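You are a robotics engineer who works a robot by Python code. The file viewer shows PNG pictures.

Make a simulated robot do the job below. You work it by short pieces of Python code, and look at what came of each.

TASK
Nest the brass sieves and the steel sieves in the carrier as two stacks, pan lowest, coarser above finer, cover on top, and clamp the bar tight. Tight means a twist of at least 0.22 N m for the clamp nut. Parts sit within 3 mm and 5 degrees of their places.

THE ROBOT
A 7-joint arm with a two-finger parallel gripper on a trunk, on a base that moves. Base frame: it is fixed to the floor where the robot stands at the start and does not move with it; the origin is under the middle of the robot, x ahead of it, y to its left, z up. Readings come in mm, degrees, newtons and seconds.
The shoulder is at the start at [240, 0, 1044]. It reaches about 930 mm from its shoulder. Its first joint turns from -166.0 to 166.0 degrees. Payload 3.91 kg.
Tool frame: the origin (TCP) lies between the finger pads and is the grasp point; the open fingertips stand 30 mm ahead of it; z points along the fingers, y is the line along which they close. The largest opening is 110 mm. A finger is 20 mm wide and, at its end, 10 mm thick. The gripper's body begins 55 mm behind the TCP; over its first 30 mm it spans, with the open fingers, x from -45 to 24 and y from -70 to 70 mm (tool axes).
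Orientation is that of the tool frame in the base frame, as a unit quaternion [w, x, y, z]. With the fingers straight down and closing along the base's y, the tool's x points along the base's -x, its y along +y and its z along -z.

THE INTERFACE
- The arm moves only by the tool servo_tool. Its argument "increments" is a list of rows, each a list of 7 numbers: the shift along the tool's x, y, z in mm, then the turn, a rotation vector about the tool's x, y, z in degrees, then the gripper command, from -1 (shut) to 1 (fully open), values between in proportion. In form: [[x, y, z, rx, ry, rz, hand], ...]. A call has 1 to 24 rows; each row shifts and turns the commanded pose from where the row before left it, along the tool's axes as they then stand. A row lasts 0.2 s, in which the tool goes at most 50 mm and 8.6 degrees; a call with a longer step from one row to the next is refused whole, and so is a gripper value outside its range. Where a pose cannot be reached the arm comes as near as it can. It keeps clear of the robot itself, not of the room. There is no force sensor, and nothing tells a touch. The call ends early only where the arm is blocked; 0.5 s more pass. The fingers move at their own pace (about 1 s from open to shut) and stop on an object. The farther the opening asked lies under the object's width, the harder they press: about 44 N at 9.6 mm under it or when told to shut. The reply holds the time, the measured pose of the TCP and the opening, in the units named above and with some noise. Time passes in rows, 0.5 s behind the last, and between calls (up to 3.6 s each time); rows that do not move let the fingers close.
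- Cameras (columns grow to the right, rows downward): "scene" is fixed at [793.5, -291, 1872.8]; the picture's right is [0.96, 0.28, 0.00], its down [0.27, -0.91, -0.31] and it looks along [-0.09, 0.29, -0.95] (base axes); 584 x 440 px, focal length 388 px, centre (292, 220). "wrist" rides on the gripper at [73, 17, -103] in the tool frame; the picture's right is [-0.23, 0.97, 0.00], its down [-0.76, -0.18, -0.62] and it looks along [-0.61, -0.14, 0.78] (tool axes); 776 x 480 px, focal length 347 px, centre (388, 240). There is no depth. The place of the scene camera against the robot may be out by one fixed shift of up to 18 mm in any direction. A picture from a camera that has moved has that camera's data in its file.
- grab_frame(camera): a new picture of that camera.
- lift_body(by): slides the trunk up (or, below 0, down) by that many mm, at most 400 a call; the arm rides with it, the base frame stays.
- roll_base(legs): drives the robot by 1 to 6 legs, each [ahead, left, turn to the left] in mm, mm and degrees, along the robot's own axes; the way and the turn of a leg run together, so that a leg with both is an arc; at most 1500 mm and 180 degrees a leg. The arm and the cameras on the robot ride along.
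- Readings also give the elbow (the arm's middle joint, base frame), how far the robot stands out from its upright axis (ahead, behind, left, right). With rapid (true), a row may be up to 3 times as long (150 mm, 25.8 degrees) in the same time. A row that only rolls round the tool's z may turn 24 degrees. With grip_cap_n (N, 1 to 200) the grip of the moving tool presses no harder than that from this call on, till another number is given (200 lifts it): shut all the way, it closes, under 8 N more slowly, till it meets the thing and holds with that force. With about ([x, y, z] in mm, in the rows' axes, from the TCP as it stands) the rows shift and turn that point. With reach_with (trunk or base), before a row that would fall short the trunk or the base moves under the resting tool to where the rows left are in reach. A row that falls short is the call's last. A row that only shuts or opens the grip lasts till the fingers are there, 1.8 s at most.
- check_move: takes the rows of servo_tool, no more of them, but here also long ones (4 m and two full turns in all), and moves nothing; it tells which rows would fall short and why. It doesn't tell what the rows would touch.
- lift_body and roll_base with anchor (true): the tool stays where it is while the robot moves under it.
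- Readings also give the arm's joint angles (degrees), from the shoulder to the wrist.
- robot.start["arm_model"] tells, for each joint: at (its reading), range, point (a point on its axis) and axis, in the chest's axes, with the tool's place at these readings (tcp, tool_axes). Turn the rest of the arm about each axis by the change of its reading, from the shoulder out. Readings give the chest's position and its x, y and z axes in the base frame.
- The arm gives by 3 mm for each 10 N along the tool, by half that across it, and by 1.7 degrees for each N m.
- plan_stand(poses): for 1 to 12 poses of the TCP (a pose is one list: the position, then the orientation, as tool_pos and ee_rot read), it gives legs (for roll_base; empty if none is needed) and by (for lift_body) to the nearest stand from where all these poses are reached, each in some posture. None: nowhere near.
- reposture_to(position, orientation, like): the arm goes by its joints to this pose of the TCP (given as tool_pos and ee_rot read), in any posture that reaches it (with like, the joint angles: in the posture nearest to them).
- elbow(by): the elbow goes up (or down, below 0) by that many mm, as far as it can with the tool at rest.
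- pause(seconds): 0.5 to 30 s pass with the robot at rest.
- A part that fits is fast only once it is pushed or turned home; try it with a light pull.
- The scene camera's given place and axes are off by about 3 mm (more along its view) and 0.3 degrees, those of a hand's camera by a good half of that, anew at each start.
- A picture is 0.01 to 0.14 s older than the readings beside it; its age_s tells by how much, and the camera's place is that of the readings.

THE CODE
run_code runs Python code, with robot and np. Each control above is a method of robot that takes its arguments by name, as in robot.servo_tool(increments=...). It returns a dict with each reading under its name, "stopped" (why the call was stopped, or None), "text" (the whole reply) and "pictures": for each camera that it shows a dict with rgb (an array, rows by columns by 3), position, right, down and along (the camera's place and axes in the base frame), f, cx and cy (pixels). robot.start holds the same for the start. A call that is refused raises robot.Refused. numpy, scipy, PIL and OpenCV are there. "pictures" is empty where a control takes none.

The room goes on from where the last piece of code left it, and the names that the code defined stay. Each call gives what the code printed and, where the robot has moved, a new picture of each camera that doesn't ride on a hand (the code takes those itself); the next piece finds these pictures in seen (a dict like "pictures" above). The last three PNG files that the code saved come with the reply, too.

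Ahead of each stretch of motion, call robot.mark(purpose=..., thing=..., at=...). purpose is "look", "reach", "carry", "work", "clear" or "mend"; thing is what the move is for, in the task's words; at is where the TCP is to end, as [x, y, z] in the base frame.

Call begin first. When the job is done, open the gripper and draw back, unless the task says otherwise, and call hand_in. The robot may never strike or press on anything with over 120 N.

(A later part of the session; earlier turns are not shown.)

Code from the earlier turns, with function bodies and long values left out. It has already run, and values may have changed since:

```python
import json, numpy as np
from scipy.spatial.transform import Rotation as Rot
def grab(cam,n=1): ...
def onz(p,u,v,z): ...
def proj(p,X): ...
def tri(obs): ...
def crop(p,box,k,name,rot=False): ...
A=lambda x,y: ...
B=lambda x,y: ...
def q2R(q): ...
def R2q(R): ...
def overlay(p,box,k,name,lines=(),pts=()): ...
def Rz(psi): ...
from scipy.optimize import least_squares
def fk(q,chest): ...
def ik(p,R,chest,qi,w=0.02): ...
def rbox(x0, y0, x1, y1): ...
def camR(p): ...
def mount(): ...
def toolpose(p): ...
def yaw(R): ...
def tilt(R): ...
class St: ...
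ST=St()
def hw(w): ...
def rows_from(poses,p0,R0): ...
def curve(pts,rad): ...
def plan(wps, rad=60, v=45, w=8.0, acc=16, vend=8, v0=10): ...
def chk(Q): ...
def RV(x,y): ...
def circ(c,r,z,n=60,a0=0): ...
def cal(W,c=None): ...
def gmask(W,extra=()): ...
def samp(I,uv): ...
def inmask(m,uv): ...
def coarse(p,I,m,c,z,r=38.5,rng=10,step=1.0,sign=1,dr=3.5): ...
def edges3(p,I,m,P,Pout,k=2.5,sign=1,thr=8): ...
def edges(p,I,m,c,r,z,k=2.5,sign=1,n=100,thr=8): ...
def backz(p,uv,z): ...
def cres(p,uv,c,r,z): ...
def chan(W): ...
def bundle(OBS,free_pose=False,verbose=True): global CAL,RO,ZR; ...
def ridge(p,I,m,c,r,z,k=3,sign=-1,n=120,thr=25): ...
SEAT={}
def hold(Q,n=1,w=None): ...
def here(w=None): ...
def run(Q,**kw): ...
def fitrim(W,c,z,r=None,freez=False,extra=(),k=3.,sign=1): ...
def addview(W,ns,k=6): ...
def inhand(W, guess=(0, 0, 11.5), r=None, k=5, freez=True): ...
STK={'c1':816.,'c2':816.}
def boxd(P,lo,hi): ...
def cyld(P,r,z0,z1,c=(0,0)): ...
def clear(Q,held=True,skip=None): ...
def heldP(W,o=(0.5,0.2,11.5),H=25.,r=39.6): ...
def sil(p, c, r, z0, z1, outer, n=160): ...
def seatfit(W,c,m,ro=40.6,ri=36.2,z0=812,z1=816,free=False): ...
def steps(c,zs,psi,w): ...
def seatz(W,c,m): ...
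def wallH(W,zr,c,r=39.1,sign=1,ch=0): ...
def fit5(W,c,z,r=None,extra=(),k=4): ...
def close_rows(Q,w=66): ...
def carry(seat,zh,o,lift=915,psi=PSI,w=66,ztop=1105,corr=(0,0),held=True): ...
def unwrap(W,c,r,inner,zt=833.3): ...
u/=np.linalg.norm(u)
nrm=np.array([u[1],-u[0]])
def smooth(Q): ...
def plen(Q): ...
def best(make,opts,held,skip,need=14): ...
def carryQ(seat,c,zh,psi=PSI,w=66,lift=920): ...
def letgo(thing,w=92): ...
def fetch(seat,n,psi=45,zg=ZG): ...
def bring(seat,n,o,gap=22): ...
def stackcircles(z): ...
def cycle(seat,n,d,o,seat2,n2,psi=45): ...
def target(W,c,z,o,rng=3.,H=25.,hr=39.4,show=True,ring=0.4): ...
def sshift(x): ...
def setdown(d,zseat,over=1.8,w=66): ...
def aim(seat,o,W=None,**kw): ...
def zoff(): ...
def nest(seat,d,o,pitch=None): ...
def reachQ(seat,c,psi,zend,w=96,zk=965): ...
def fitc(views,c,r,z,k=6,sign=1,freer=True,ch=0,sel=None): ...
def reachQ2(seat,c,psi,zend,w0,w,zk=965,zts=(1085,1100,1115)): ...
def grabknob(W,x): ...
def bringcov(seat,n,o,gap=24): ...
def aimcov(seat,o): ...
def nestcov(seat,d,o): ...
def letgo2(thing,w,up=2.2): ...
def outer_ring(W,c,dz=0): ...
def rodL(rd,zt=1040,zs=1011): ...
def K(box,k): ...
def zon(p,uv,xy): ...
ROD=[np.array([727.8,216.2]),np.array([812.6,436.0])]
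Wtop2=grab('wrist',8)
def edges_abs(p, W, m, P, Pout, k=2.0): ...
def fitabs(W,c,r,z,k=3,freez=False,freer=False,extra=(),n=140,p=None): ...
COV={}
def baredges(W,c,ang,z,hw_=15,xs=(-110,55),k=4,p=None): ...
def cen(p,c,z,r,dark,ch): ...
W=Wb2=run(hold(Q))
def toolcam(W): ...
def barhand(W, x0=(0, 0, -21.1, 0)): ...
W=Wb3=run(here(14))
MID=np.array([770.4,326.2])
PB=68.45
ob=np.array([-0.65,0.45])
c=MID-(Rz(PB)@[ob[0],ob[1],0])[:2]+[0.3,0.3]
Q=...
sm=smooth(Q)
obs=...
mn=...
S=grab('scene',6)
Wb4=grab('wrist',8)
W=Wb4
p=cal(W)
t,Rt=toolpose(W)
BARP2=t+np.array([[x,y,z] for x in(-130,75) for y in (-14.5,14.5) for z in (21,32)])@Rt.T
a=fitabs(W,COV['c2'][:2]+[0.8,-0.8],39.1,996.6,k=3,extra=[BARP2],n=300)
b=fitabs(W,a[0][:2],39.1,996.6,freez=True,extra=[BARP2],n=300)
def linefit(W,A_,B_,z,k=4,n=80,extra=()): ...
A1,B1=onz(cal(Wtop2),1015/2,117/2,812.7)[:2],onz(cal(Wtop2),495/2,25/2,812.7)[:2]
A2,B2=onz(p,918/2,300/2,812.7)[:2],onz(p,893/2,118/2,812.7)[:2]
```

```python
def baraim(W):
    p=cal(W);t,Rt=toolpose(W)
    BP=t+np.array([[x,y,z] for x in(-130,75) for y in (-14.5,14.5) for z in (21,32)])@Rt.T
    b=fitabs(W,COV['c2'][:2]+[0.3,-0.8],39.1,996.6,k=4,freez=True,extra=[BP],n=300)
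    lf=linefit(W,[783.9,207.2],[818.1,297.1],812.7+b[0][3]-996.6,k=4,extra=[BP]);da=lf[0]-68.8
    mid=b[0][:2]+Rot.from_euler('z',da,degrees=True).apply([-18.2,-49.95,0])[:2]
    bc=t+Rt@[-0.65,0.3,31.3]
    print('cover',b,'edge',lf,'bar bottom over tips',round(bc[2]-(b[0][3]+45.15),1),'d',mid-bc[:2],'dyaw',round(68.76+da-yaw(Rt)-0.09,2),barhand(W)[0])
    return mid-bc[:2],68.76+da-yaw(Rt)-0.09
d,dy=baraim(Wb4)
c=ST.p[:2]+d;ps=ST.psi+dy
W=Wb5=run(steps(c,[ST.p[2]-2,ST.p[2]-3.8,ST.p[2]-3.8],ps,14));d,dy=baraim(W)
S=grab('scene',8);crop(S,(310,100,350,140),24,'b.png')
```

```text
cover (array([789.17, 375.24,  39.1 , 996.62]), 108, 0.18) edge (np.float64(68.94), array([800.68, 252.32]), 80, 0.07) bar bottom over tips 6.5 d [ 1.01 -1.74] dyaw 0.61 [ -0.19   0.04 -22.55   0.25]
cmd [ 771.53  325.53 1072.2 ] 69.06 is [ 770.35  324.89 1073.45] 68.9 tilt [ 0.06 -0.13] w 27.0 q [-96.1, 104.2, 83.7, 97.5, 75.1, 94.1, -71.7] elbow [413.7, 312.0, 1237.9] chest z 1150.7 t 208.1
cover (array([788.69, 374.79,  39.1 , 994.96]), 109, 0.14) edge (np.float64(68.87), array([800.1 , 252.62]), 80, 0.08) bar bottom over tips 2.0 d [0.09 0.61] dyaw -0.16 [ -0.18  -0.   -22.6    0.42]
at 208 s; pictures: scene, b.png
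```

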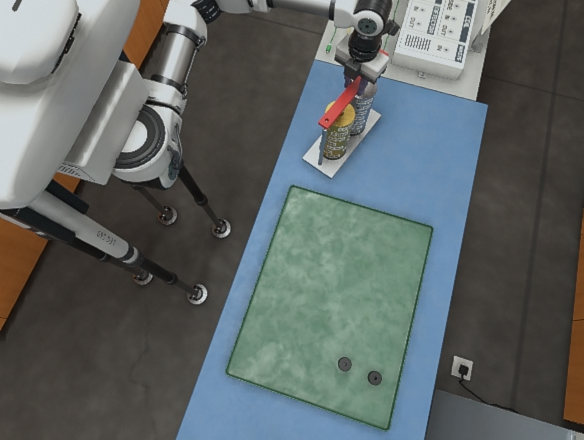

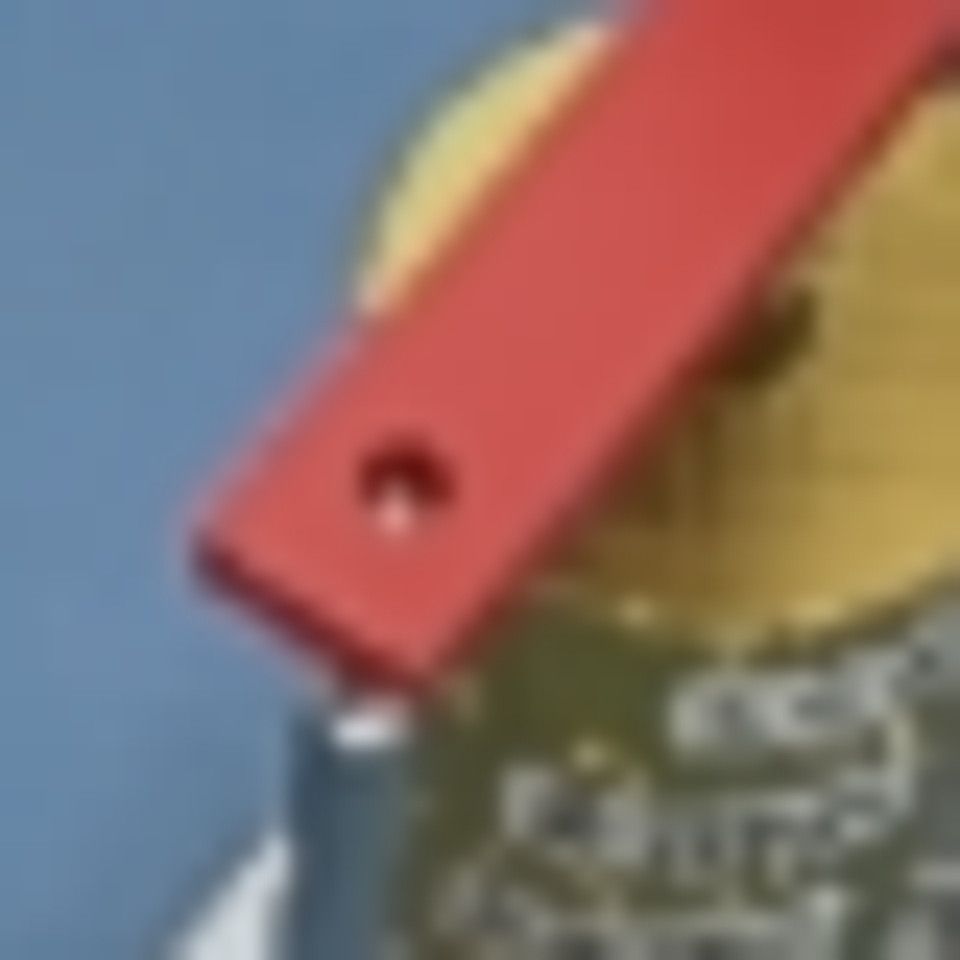

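```python
c=ST.p[:2]+[0.1,0.5];ps=ST.psi-0.12;z=ST.p[2]
W=Wb6=run(steps(c,[z-1,z-3,z-5.5,z-8,z-8],ps,14));print(ST.r['tool_pos']);d,dy=baraim(W)
S=grab('scene',8);crop(S,(310,100,350,140),24,'b.png')
```

```text
cmd [ 771.63  326.03 1064.2 ] 68.94 is [ 771.84  325.66 1067.62] 68.93 tilt [-0.9   0.17] w 27.0 q [-95.8, 103.6, 84.1, 96.8, 74.8, 94.2, -71.4] elbow [414.5, 312.8, 1239.6] chest z 1150.9 t 209.1
[771.6, 325.6, 1068.2]
cover (array([789.66, 374.96,  39.1 , 994.01]), 110, 0.15) edge (np.float64(68.8), array([800.8 , 252.25]), 80, 0.06) bar bottom over tips -2.8 d [-0.32  0.56] dyaw -0.26 [ -0.33   0.1  -22.01  -0.41]
at 209 s; pictures: scene, b.png
```

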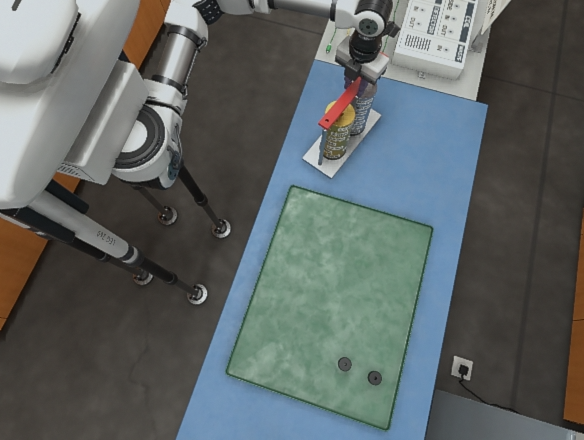

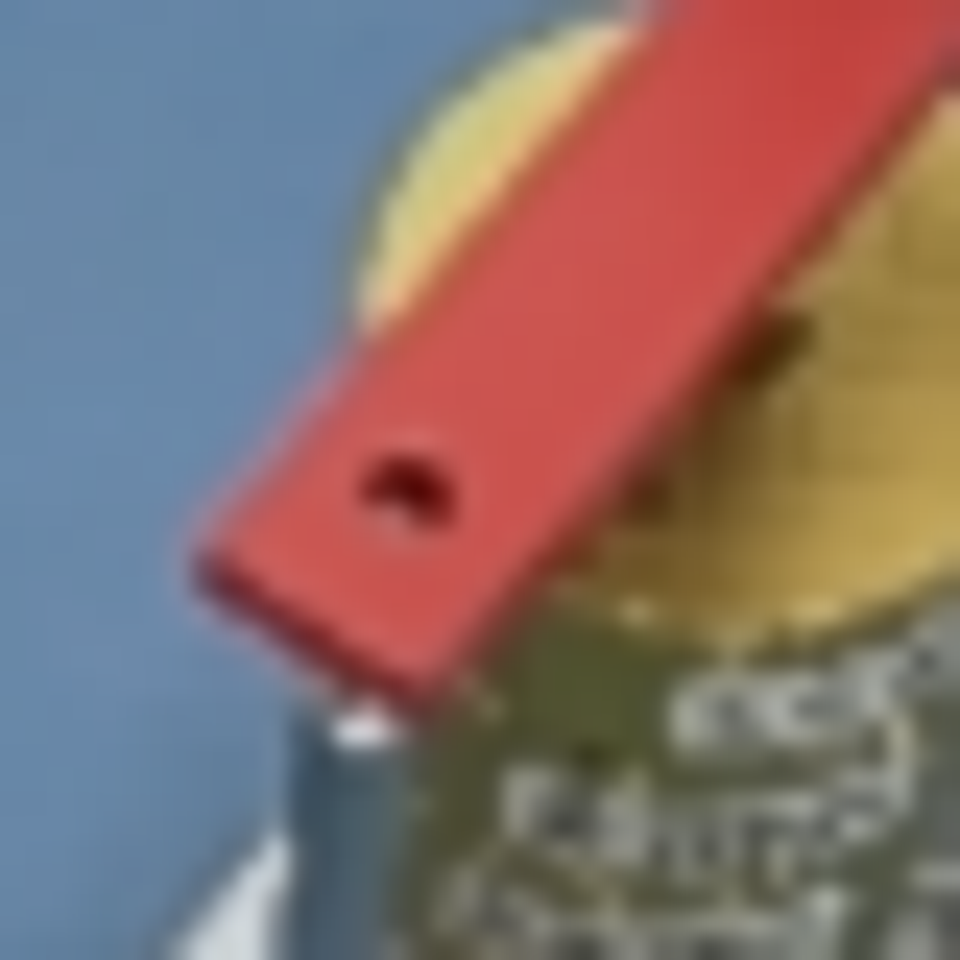

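```python
robot.mark(purpose='mend',thing='bar',at=[float(ST.p[0]),float(ST.p[1]),1066])
c=ST.p[:2]+[-0.35,0.45];ps=ST.psi-0.3;z=ST.p[2]
W=Wb7=run(steps(c,[z+2,z+2,z+2],ps,14));print(ST.r['tool_pos']);d,dy=baraim(W)
S=grab('scene',8);crop(S,(310,100,350,140),24,'b.png')
```

```text
cmd [ 771.28  326.48 1066.2 ] 68.64 is [ 771.64  325.76 1067.63] 69.01 tilt [-0.87  0.11] w 27.0 q [-95.9, 103.6, 84.1, 96.9, 74.8, 94.2, -71.5] elbow [414.5, 312.8, 1239.6] chest z 1150.7 t 209.8
[771.4, 325.6, 1068.2]
cover (array([789.51, 375.06,  39.1 , 994.26]), 110, 0.17) edge (np.float64(68.8), array([800.69, 252.31]), 80, 0.07) bar bottom over tips -3.1 d [-0.32  0.55] dyaw -0.34 [ -0.33   0.06 -21.99  -0.49]
at 210 s; pictures: scene, b.png
```

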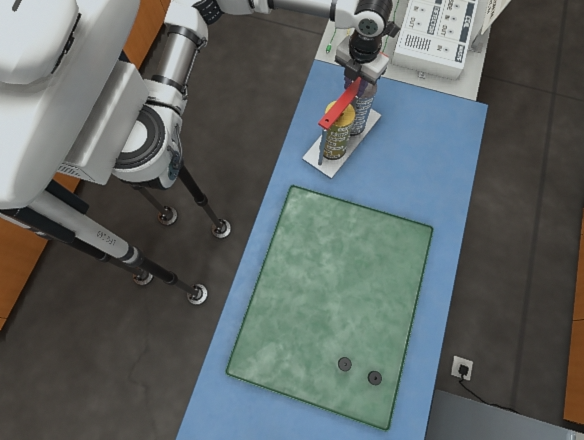

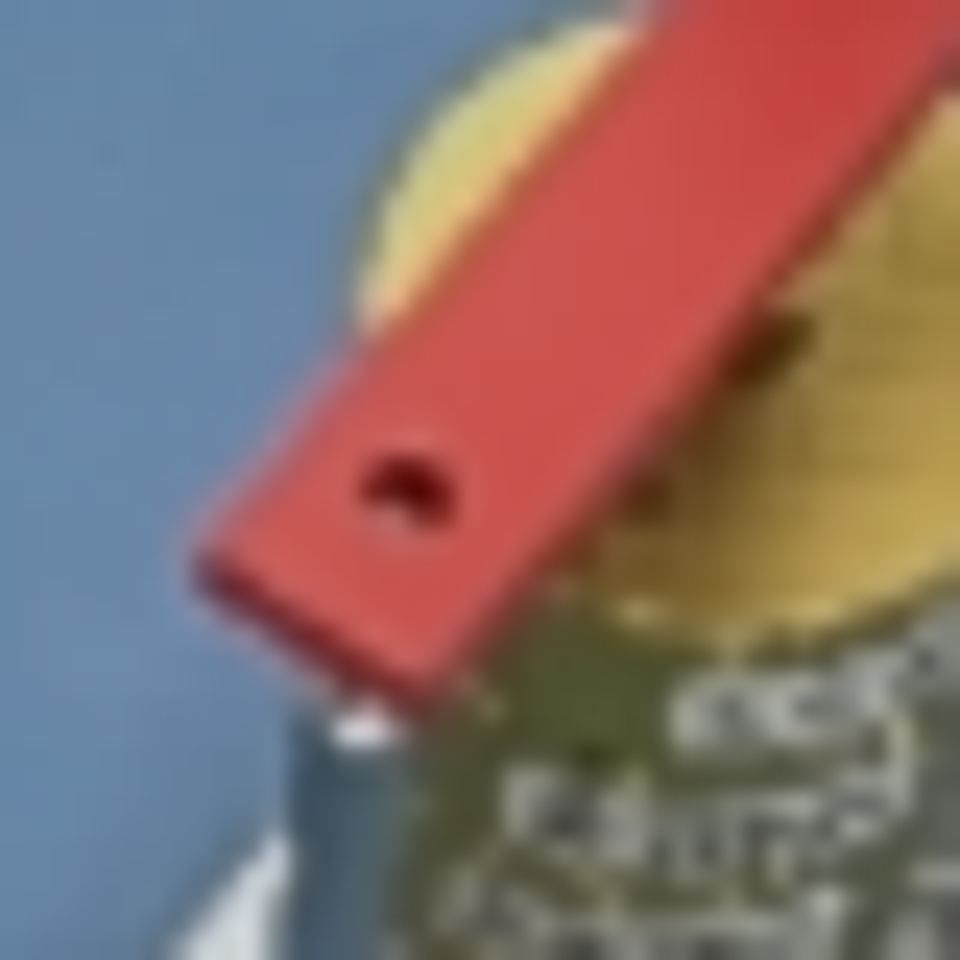

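```python
c=ST.p[:2]+[-0.6,0.4];ps=ST.psi-0.5;z=ST.p[2]
W=Wb8=run(steps(c,[z,z,z],ps,14));print(ST.r['tool_pos']);d,dy=baraim(W)
S=grab('scene',8);crop(S,(310,100,350,140),24,'b.png')
```

```text
cmd [ 770.68  326.88 1066.2 ] 68.14 is [ 770.62  327.91 1066.91] 68.3 tilt [-0.24 -0.2 ] w 27.0 q [-96.3, 103.6, 84.1, 97.4, 75.5, 93.7, -70.8] elbow [410.5, 312.7, 1237.2] chest z 1150.6 t 210.5
[770.6, 329.4, 1066.5]
cover (array([789.14, 375.55,  39.1 , 995.02]), 117, 0.15) edge (np.float64(68.82), array([800.1 , 252.62]), 80, 0.07) bar bottom over tips -4.6 d [ 0.19 -1.47] dyaw 0.39 [ -0.43   0.22 -21.59  -1.19]
at 211 s; pictures: scene, b.png
```

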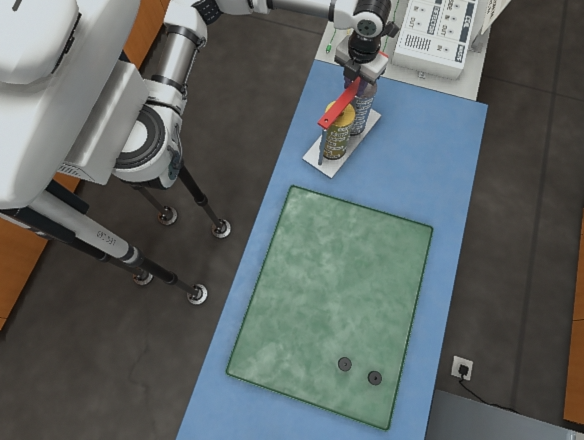

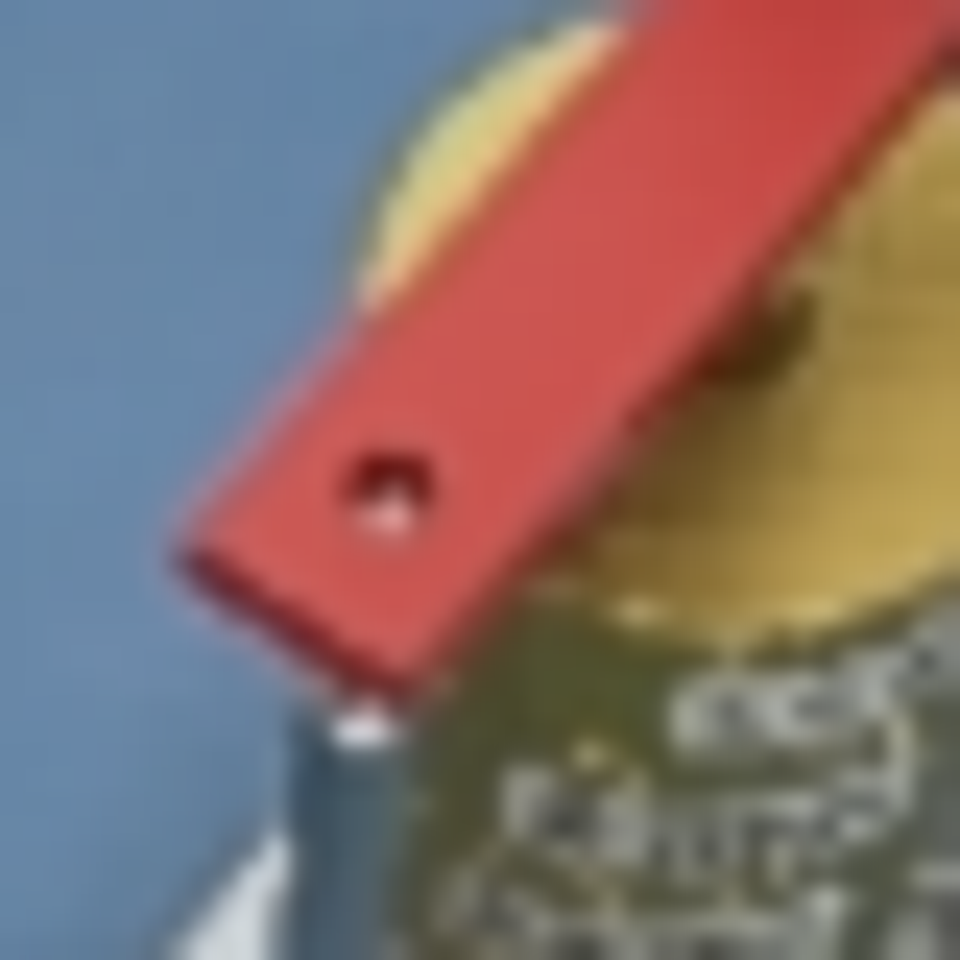

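```python
robot.mark(purpose='carry',thing='bar',at=[float(ST.p[0]),float(ST.p[1]),1043])
c=ST.p[:2]+[0.2,-0.2];ps=ST.psi+0.1;z=ST.p[2]
W=Wb9=run(steps(c,[z-2,z-4,z-6,z-6],ps,14));print(ST.r['tool_pos']);d,dy=baraim(W)
S=grab('scene',8);crop(S,(310,100,350,140),24,'b.png')
```

```text
cmd [ 770.88  326.68 1060.2 ] 68.24 is [ 769.52  326.45 1062.48] 68.33 tilt [ 0.02 -0.13] w 27.0 q [-96.2, 103.4, 84.6, 97.7, 76.0, 93.3, -71.0] elbow [411.8, 311.6, 1235.0] chest z 1150.7 t 211.5
[771.4, 327.7, 1062.2]
cover (array([788.05, 374.54,  39.1 , 995.03]), 120, 0.17) edge (np.float64(68.75), array([799.23, 253.08]), 80, 0.08) bar bottom over tips -9.0 d [ 0.17 -1.14] dyaw 0.29 [ -0.4    0.17 -21.68  -0.99]
at 211 s; pictures: scene, b.png
```

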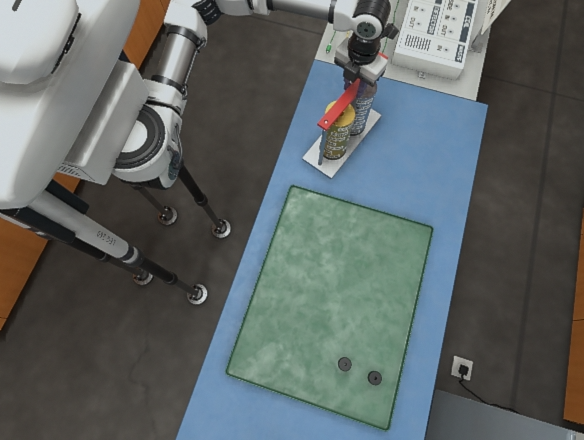

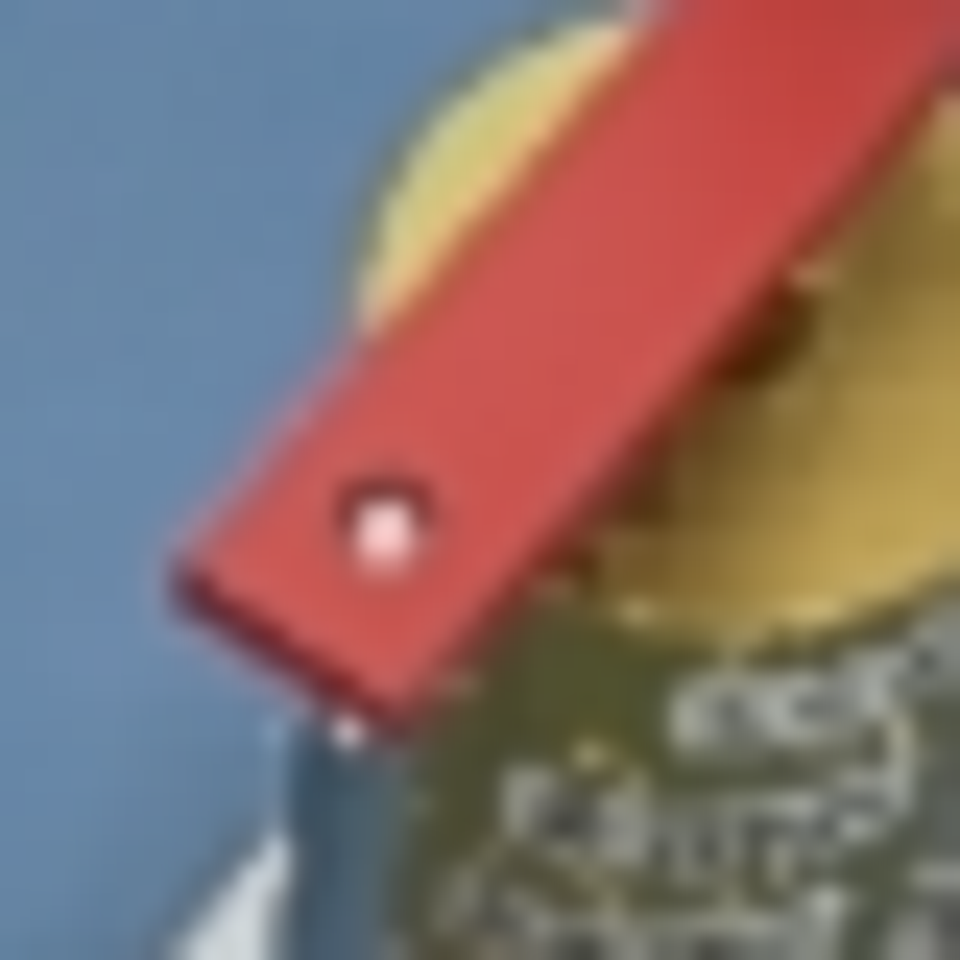

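```python
c=ST.p[:2];ps=ST.psi;z=ST.p[2]
W=Wb10=run(steps(c,[z-5,z-11,z-16,z-19.5,z-22.5,z-22.5],ps,14));print(ST.r['tool_pos']);d,dy=baraim(W)
S=grab('scene',8);crop(S,(300,40,410,150),9,'b.png');crop(W,(150,0,630,300),2.5,'a.png')
```

```text
cmd [ 770.88  326.68 1037.7 ] 68.24 is [ 770.71  326.53 1043.56] 68.28 tilt [ 0.38 -0.32] w 27.0 q [-96.4, 102.1, 86.2, 99.0, 77.8, 91.5, -71.6] elbow [407.5, 314.5, 1229.5] chest z 1151.1 t 212.7
[771.0, 325.9, 1042.7]
cover (array([789.42, 375.14,  39.1 , 995.59]), 130, 0.16) edge (np.float64(68.69), array([802.79, 258.02]), 70, 0.07) bar bottom over tips -28.5 d [ 0.2 -0.8] dyaw 0.28 [ -0.75   0.95 -20.22  -4.14]
at 213 s; pictures: scene, b.png, a.png
```

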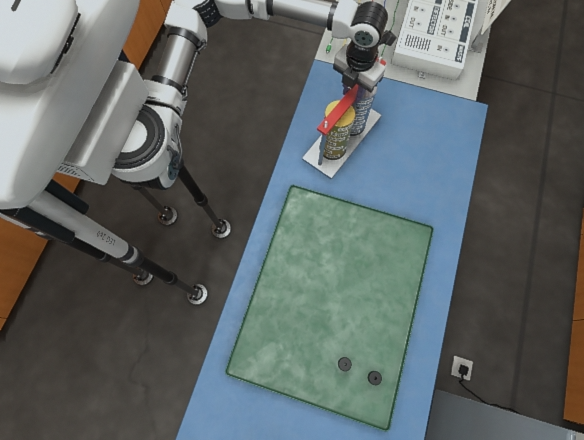

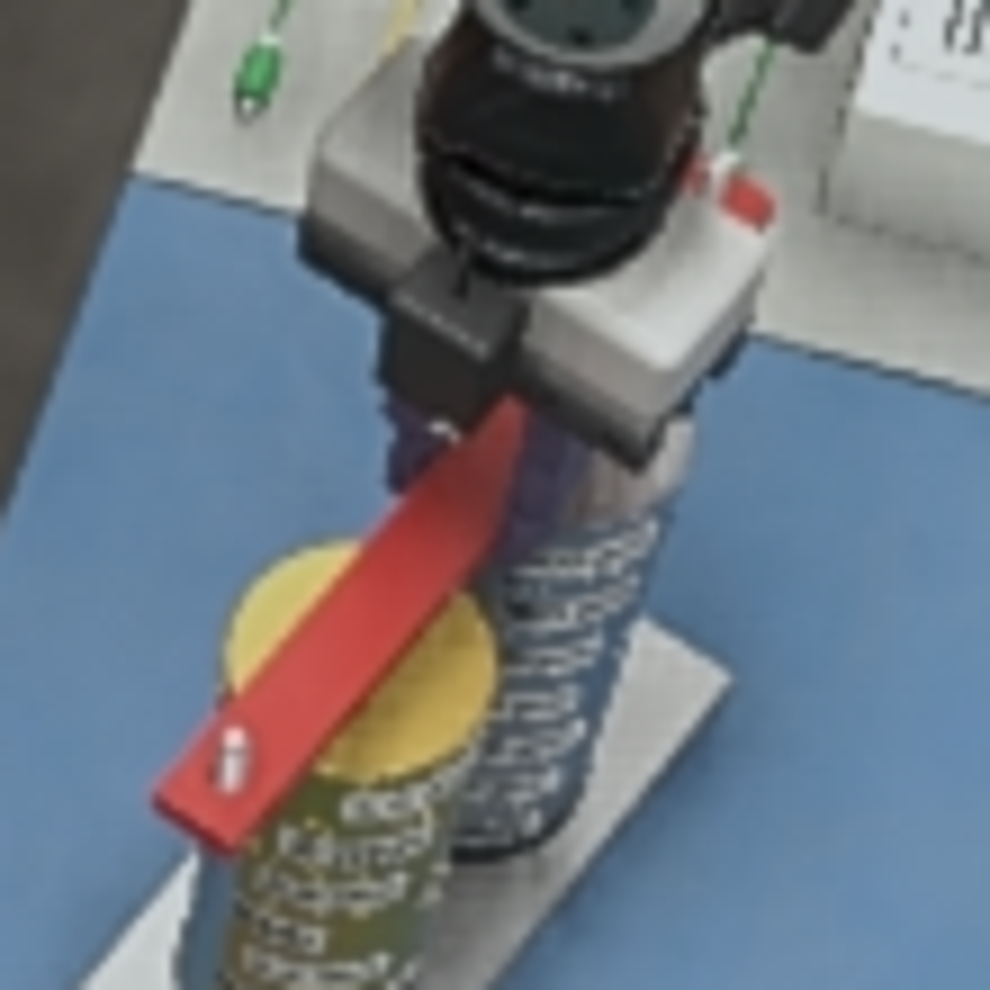

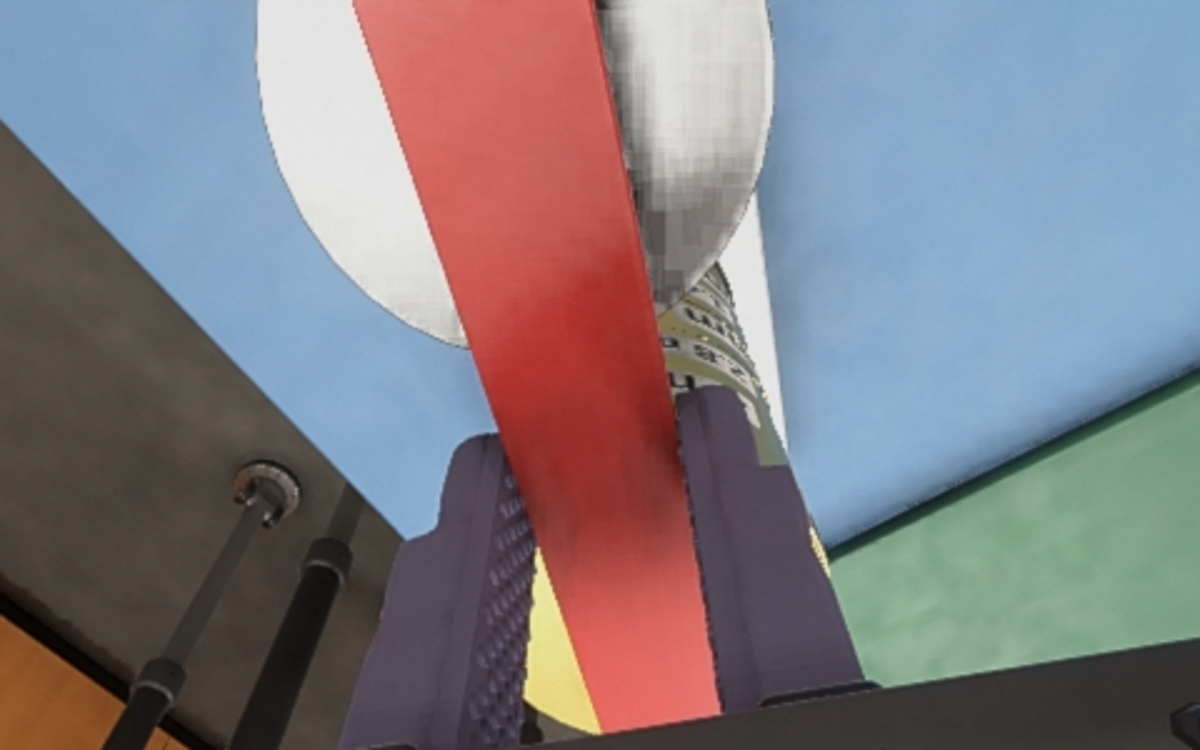

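```python
Wb11=W=letgo2('bar',46,up=2.5);assert W['w']>40
STK['c1']=STK['c2']=1022.
NUT=[np.array([933.6,-309.3]),np.array([1013.8,-320.5])];c=NUT[0]
robot.mark(purpose='reach',thing='clamp nut',at=[float(c[0]),float(c[1]),839.5])
c0=ST.p[:2]
Q=plan([(*c0,1098,ST.psi,50),(825,215,1100,70,50),(*c,950,75,52),(*c,866,75,52)],rad=[35,70,45],v=48,vend=5,acc=14)
sm=smooth(Q);print(len(Q),clear(Q[2:],held=False,skip=None),chk(Q),sm[np.linalg.norm(sm[:,:2]-c0,axis=1)>6][0])
W=Wn1=run(hold(Q));p=cal(W);t,Rt=toolpose(W)
a=fitabs(W,c,4.2,823.2,k=5,freer=True,n=60);print(a);b=fitabs(W,a[0][:2],15.2,823.2,k=2,freer=True);print(b)
overlay(p,(320,90,460,230),7,'a.png',[(circ(a[0][:2],r,z),'yellow') for r,z in [(a[0][2],823.2),(b[0][2],823.2),(17,821.2),(17,809.2)]])
```

```text
20 (np.float64(3.4), 'f2', array([ 774.,  321., 1055.])) every row is in reach [ 774.13  319.97 1071.79   68.35   48.18]
cmd [ 933.6 -309.3  866. ] 75.0 is [ 932.69 -309.08  868.54] 74.99 tilt [ 0.17 -0.1 ] w 51.0 q [-11.9, 94.7, 107.4, 81.7, 82.6, 73.6, -143.1] elbow [770.7, -1.8, 1168.2] chest z 1150.2 t 217.9
(array([ 933.2 , -310.62,    4.27,  823.2 ]), 60, 0.04)
(array([ 932.91, -311.06,   15.63,  823.2 ]), 127, 0.27)
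at 218 s; pictures: scene, a.png
```

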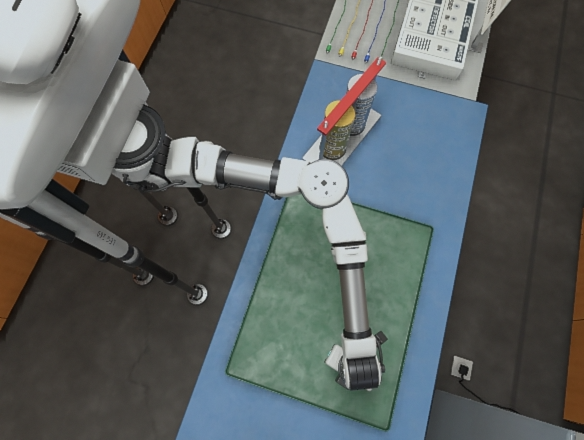

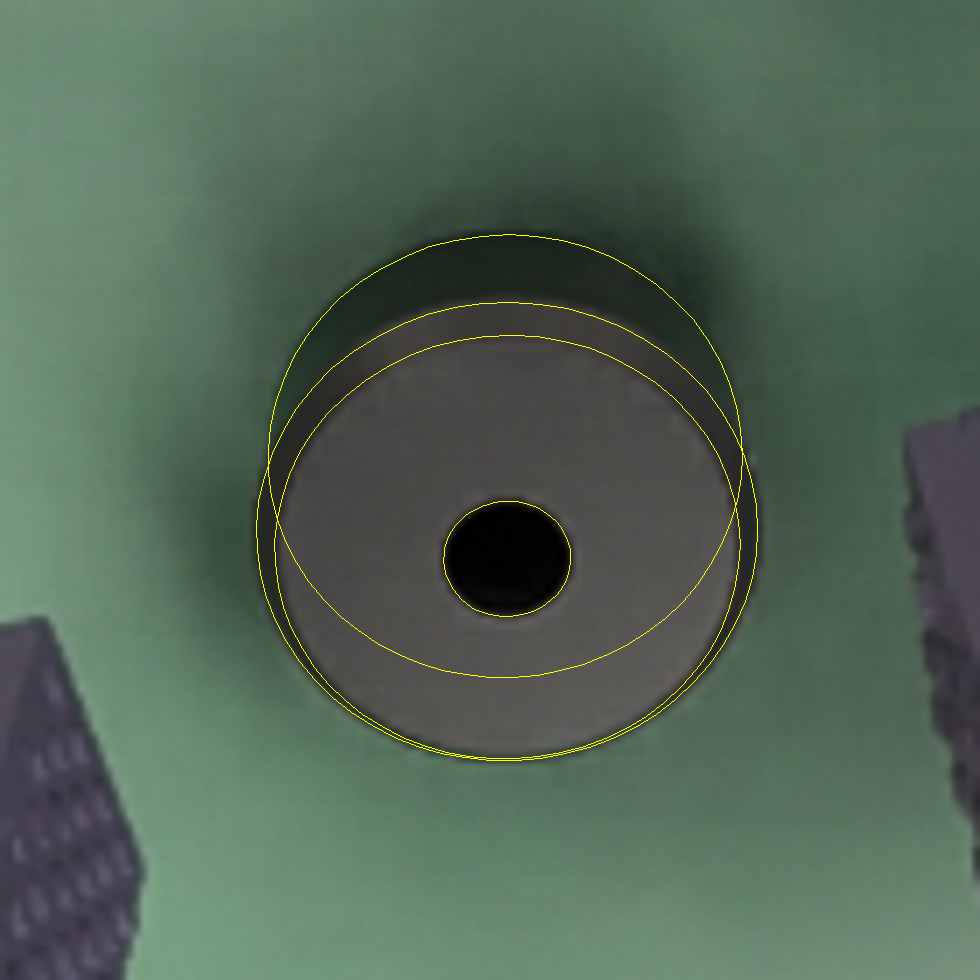

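```python
def nuthand(W,g=(0,0.25,16.4)):
    q=toolcam(W);m=gmask(W);m2=gmask(dict(W,w=W['w']+4));x=np.array([g[0],-g[1],-g[2]])
    for it in range(4):
        eh=edges_abs(q,W,m,circ(x,4.25,x[2],60),None,4 if it==0 else 1.5)
        # chamfer's lower edge against the side wall (near side) and silhouette (far side)
        eo=edges_abs(q,W,m2,circ(x,17,x[2]-2,120),None,2 if it==0 else 1.2) if it else np.zeros((0,2))
        f=lambda y:np.r_[cres(q,eh,y[:2],4.25,y[2]),cres(q,eo,y[:2],17,y[2]-2) if len(eo) else [],(y[2]+g[2])*0.1]
        s=least_squares(f,x,loss='cauchy',f_scale=.3);x=s.x
    return x*[1,-1,-1],len(eh),len(eo),round(float(np.median(np.abs(s.fun))),2)
print(nuthand(W,(-1.3,0.9,45.3)))
c=ST.p[:2]+[0.4,-1.45];z=ST.p[2]-29.0
Q=plan([(*c,z+12,75,50),(*c,z,75,50)],rad=8,vend=4,acc=8)
run(hold(Q),quiet=True)
W=Wn2=run(here(0),grip_cap_n=22);on=nuthand(W);print(on)
overlay(toolcam(W),(320,120,460,280),6,'a.png',[(circ(on[0][:2]*[1,-1],r,-on[0][2]-dz),'yellow') for r,dz in [(4.25,0),(15,0),(17,2),(17,14)]])
```

```text
(array([-0.27,  1.12, 42.91]), 60, 108, 0.1)
cmd [ 934.   -310.75  837.  ] 75.0 is [ 934.62 -311.17  840.69] 74.97 tilt [0.12 0.04] w 33.1 q [-11.0, 91.5, 108.3, 79.6, 85.1, 72.5, -142.7] elbow [772.8, -5.8, 1150.4] chest z 1152.0 t 221.0
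(array([ 1.19,  0.29, 13.68]), 60, 61, 0.09)
at 221 s; pictures: scene, a.png
```

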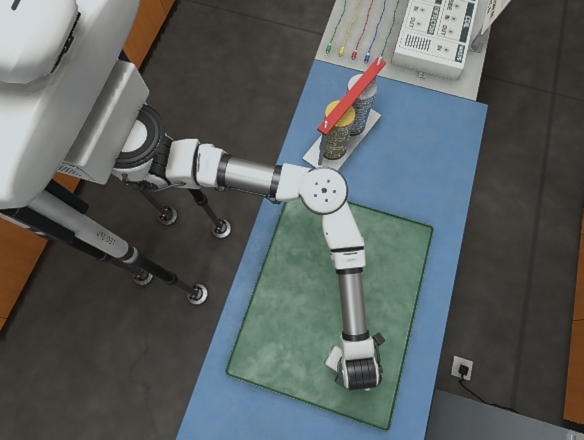

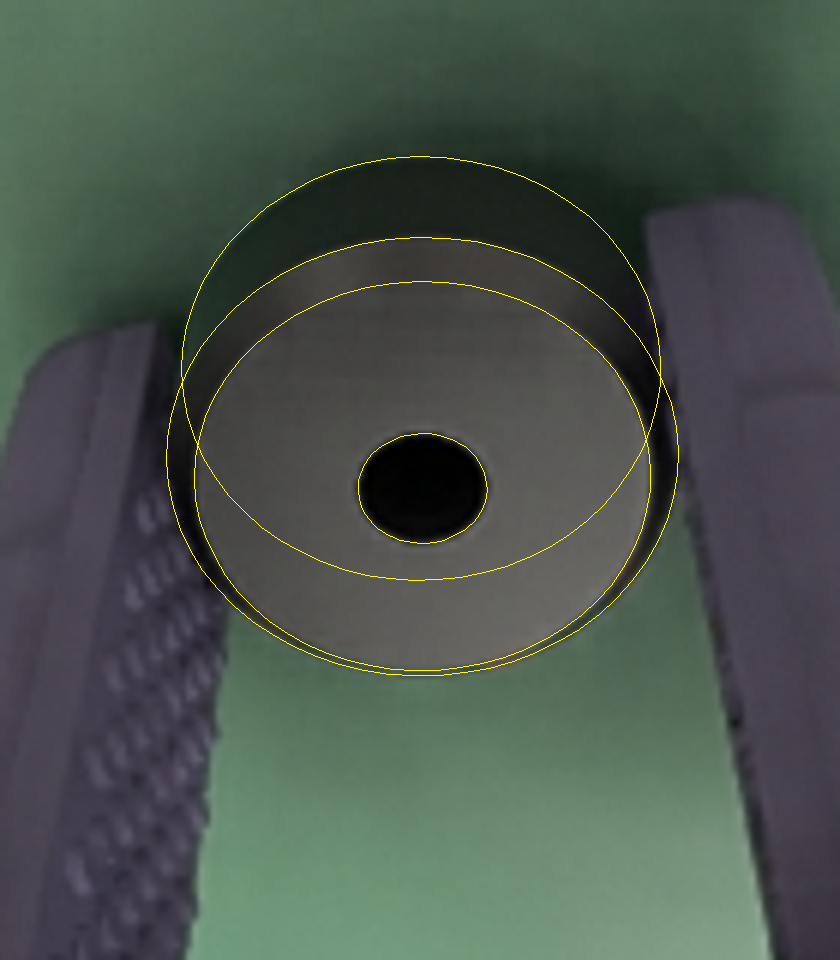

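```python
on=on[0];PN=135.
c=ROD[0]-(Rz(PN)@[on[0],on[1],0])[:2]+[0.3,0.3]
robot.mark(purpose='carry',thing='clamp nut',at=[float(c[0]),float(c[1]),1070])
Q=plan([(*ST.p[:2],900,ST.psi,0),(765,110,1135,118,0),(*c,1140,PN,0),(*c,1120,PN,0)],rad=[45,90,15],v=46,vend=4,acc=12);ck=chk(Q);print(len(Q),ck);assert 'every' in ck
W=Wn3=run(hold(Q));print(nuthand(W,on));print(ST.r['text'])
p=cal(W)
overlay(p,(280,40,520,280),5,'a.png',[(circ(ROD[0],3,1041.7),'yellow'),(circ(ROD[0],4.6,1022.3),'yellow')])
crop(W,(0,0,776,330),2,'b.png')
```

```text
19 every row is in reach
cmd [ 728.74  215.46 1120.  ] 135.0 is [ 729.71  215.41 1121.72] 134.96 tilt [ 0.24 -0.27] w 33.1 q [-101.9, 109.9, 74.1, 115.8, 65.4, 94.6, -152.8] elbow [376.2, 295.4, 1281.7] chest z 1148.9 t 225.1
(array([ 0.79,  0.23, 14.35]), 60, 60, 0.11)
t: 225.1
tool_pos: [728.5, 215.7, 1121.1]
ee_rot: [0.0, 0.383, 0.924, 0.003]
width: 33.1
joint angles: [-101.9, 109.9, 74.1, 115.8, 65.4, 94.6, -152.8]
elbow: [376.2, 295.4, 1281.7]
joints allow a turn about the tool's z of: [330.0, -10.0]
trunk travel left (down, up): [-666.0, 17.0]
robot x, y, heading: [171.0, -42.5, 0.0]
stands out: [612.0, 340.0, 407.0, 340.0]
chest position: [312.6, -40.5, 1148.9]
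chest axes: [[1.0, -0.0023, 0.0001], [0.0023, 1.0, 0.0], [-0.0001, 0.0, 1.0]]
at 225 s; pictures: scene, a.png, b.png
```

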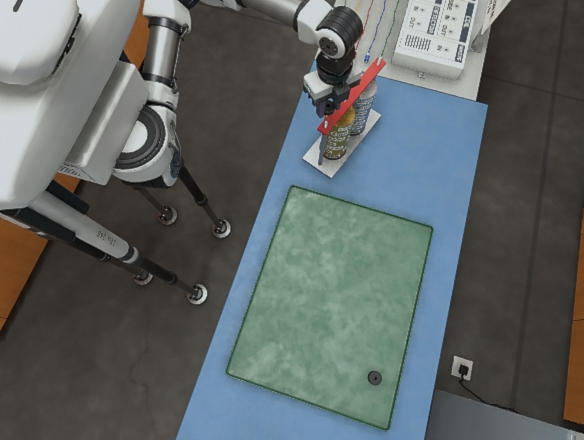

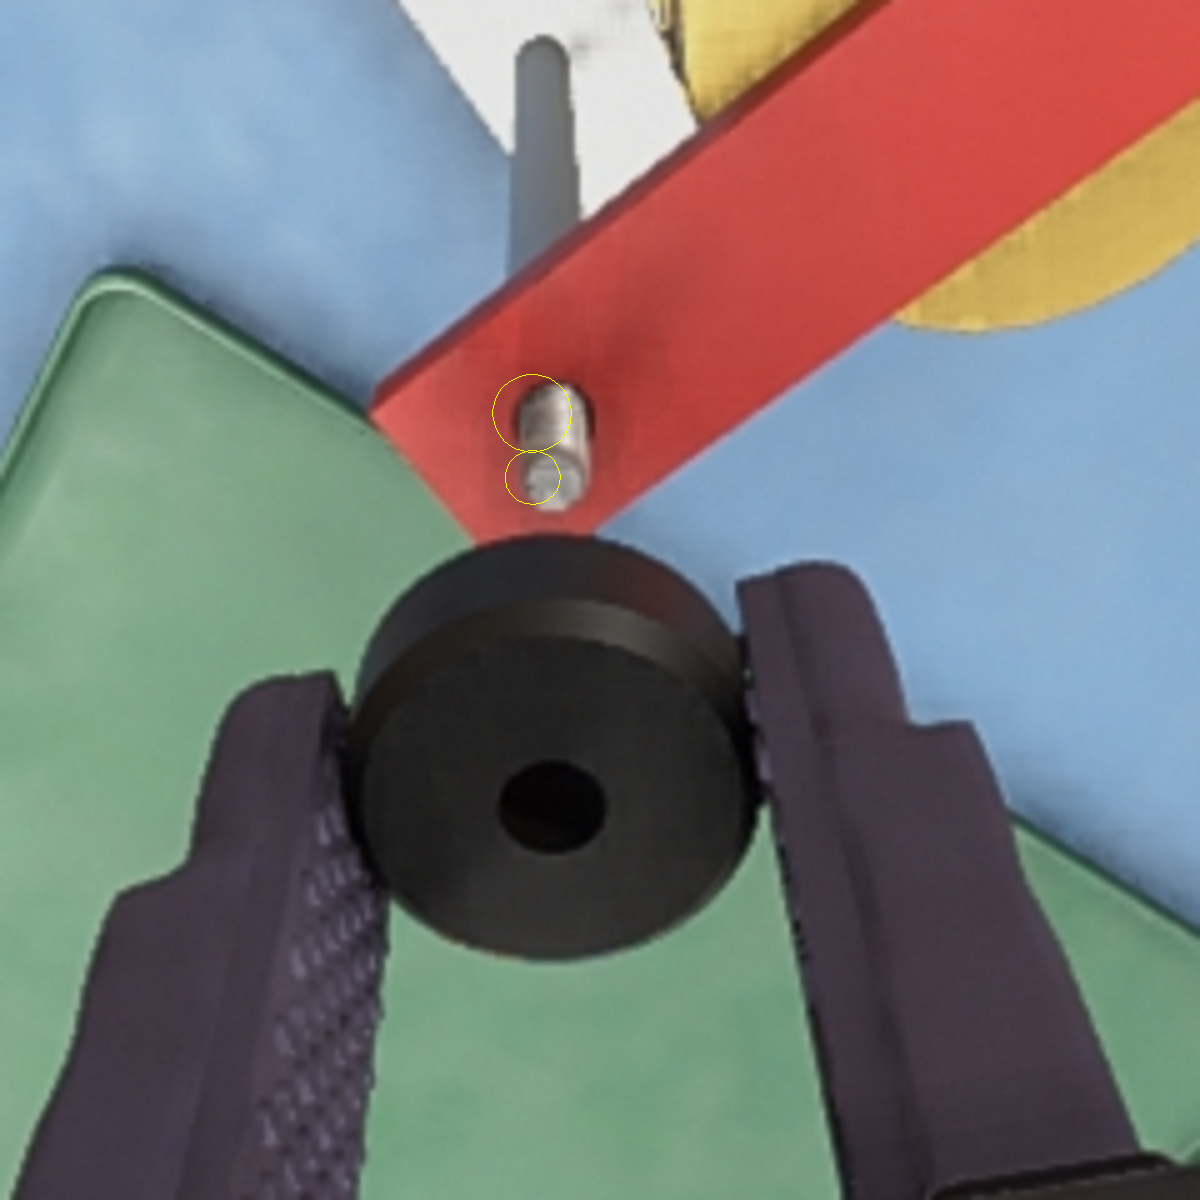

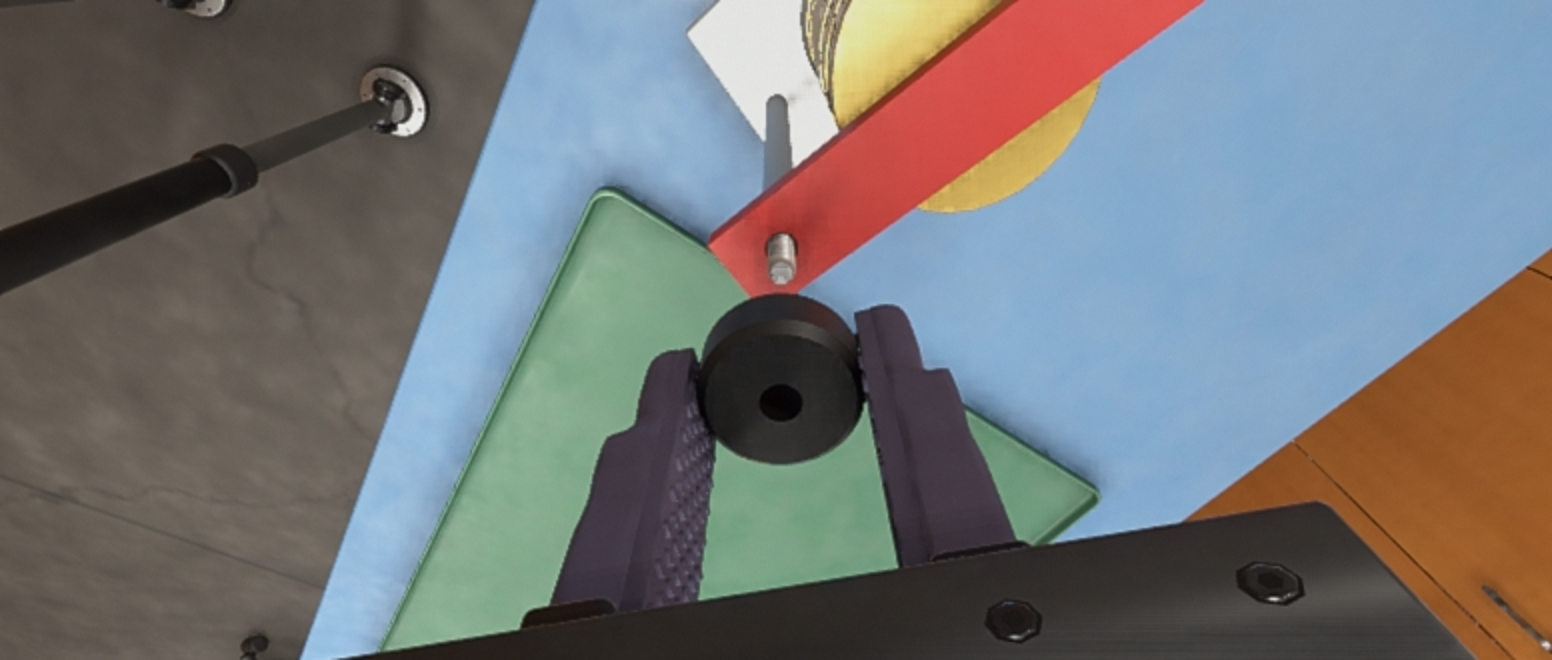

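```python
Wn3=grab('wrist',10);Wn3['w']=33.1;W=Wn3;p=cal(W);t,Rt=toolpose(W)
def nutP(W,o): return heldP(W,o,H=15,r=17.6)
def barP(z0=1012,z1=1022.3,hw_=15.5,L=137):
    return np.array([[*(MID+s*L*u+k*hw_*nrm),z] for s in(-1,1) for k in (-1,1) for z in (z0,z1)])
u=np.array([np.cos(np.radians(68.78)),np.sin(np.radians(68.78))]);nrm=np.array([u[1],-u[0]])
def barmarks(W,rd,o,sg=-1,z=1022.3):
    # far long edge, near long edge and end edge of the bar's top face, as offsets along n and u
    p=cal(W);ex=[nutP(W,o)];res=[]
    for A_,B_,ax in [(rd+14*nrm-sg*10*u,rd+14*nrm-sg*100*u,nrm),(rd-14*nrm+sg*14*u,rd-14*nrm-sg*100*u,nrm),(rd+sg*17*u-12*nrm,rd+sg*17*u+12*nrm,u)]:
        e=np.zeros((0,2));off=0
        for k in (6,1.5):
            P=np.linspace(np.r_[A_+off*ax,z],np.r_[B_+off*ax,z],80);e=edges_abs(p,W,gmask(W,ex),P,None,k)
            if len(e)<5: break
            X=backz(p,e,z)[:,:2];off=np.median((X-A_)@ax)
        res.append((round(float(np.median((X-rd)@ax)),2),len(e)) if len(e)>=5 else None)
    return res
tip=fitabs(W,ROD[0]+[1.8,1.2],3.,1041.7,k=2,freer=True,n=50);print('tip',tip)
cv_=fitabs(W,COV['c1'][:2]+[1.5,1],39.1,996.6,k=4,freez=True,extra=[barP()],n=200);print('cover',cv_)
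print(barmarks(W,tip[0][:2],on))
print('rod base',onz(p,280+543/5-.5,40+62/5-.5,812.7),t,ST.r['tool_pos'])
q=toolcam(W)
for zt in (13.2,13.7,14.2,14.7):
    h=fitabs(W,[1,-.25],4.25,-zt,k=2,n=60,p=q)[0]
    e=edges_abs(q,W,gmask(W),circ([1,-.25],17,-zt-14,120)[np.r_[105:119,0:16]],None,2);X=backz(q,e,-zt-14)[:,:2]
    e2=edges_abs(q,W,gmask(W),circ([1,-.25],17,-zt-2,120)[42:78],None,2);X2=backz(q,e2,-zt-2)[:,:2]
    print(zt,h[:2],'near bottom r',np.median(np.linalg.norm(X-h[:2],axis=1)),'far r',np.median(np.linalg.norm(X2-h[:2],axis=1)))
G=dict(p);G['rgb']=255*(p['rgb']/255)**0.6
overlay(G,(345,100,435,240),9,'a.png',[(circ(tip[0][:2],3,1041.7),'yellow'),(circ(tip[0][:2],4,1040.7),'cyan'),(circ(tip[0][:2],4,1022.3),'yellow')])
```

```text
tip (array([ 730.18,  216.8 ,    2.99, 1041.7 ]), 45, 0.23)
cover (array([755.29, 279.84,  39.1 , 995.11]), 74, 0.08)
[(14.14, 80), (-15.53, 62), (-16.71, 47)]
rod base [730.63 217.4  812.7 ] [ 729.71  215.41 1121.72] [728.5, 215.7, 1121.1]
13.2 [ 1.43 -0.36] near bottom r 16.722354889276936 far r 16.745548498406016
13.7 [ 1.12 -0.29] near bottom r 16.82201881235043 far r 16.807922375776702
14.2 [ 0.81 -0.22] near bottom r 16.920224584240998 far r 16.869239011125742
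14.7 [ 0.5  -0.15] near bottom r 17.009308050470665 far r 16.929876787586657
at 225 s; pictures: a.png
```

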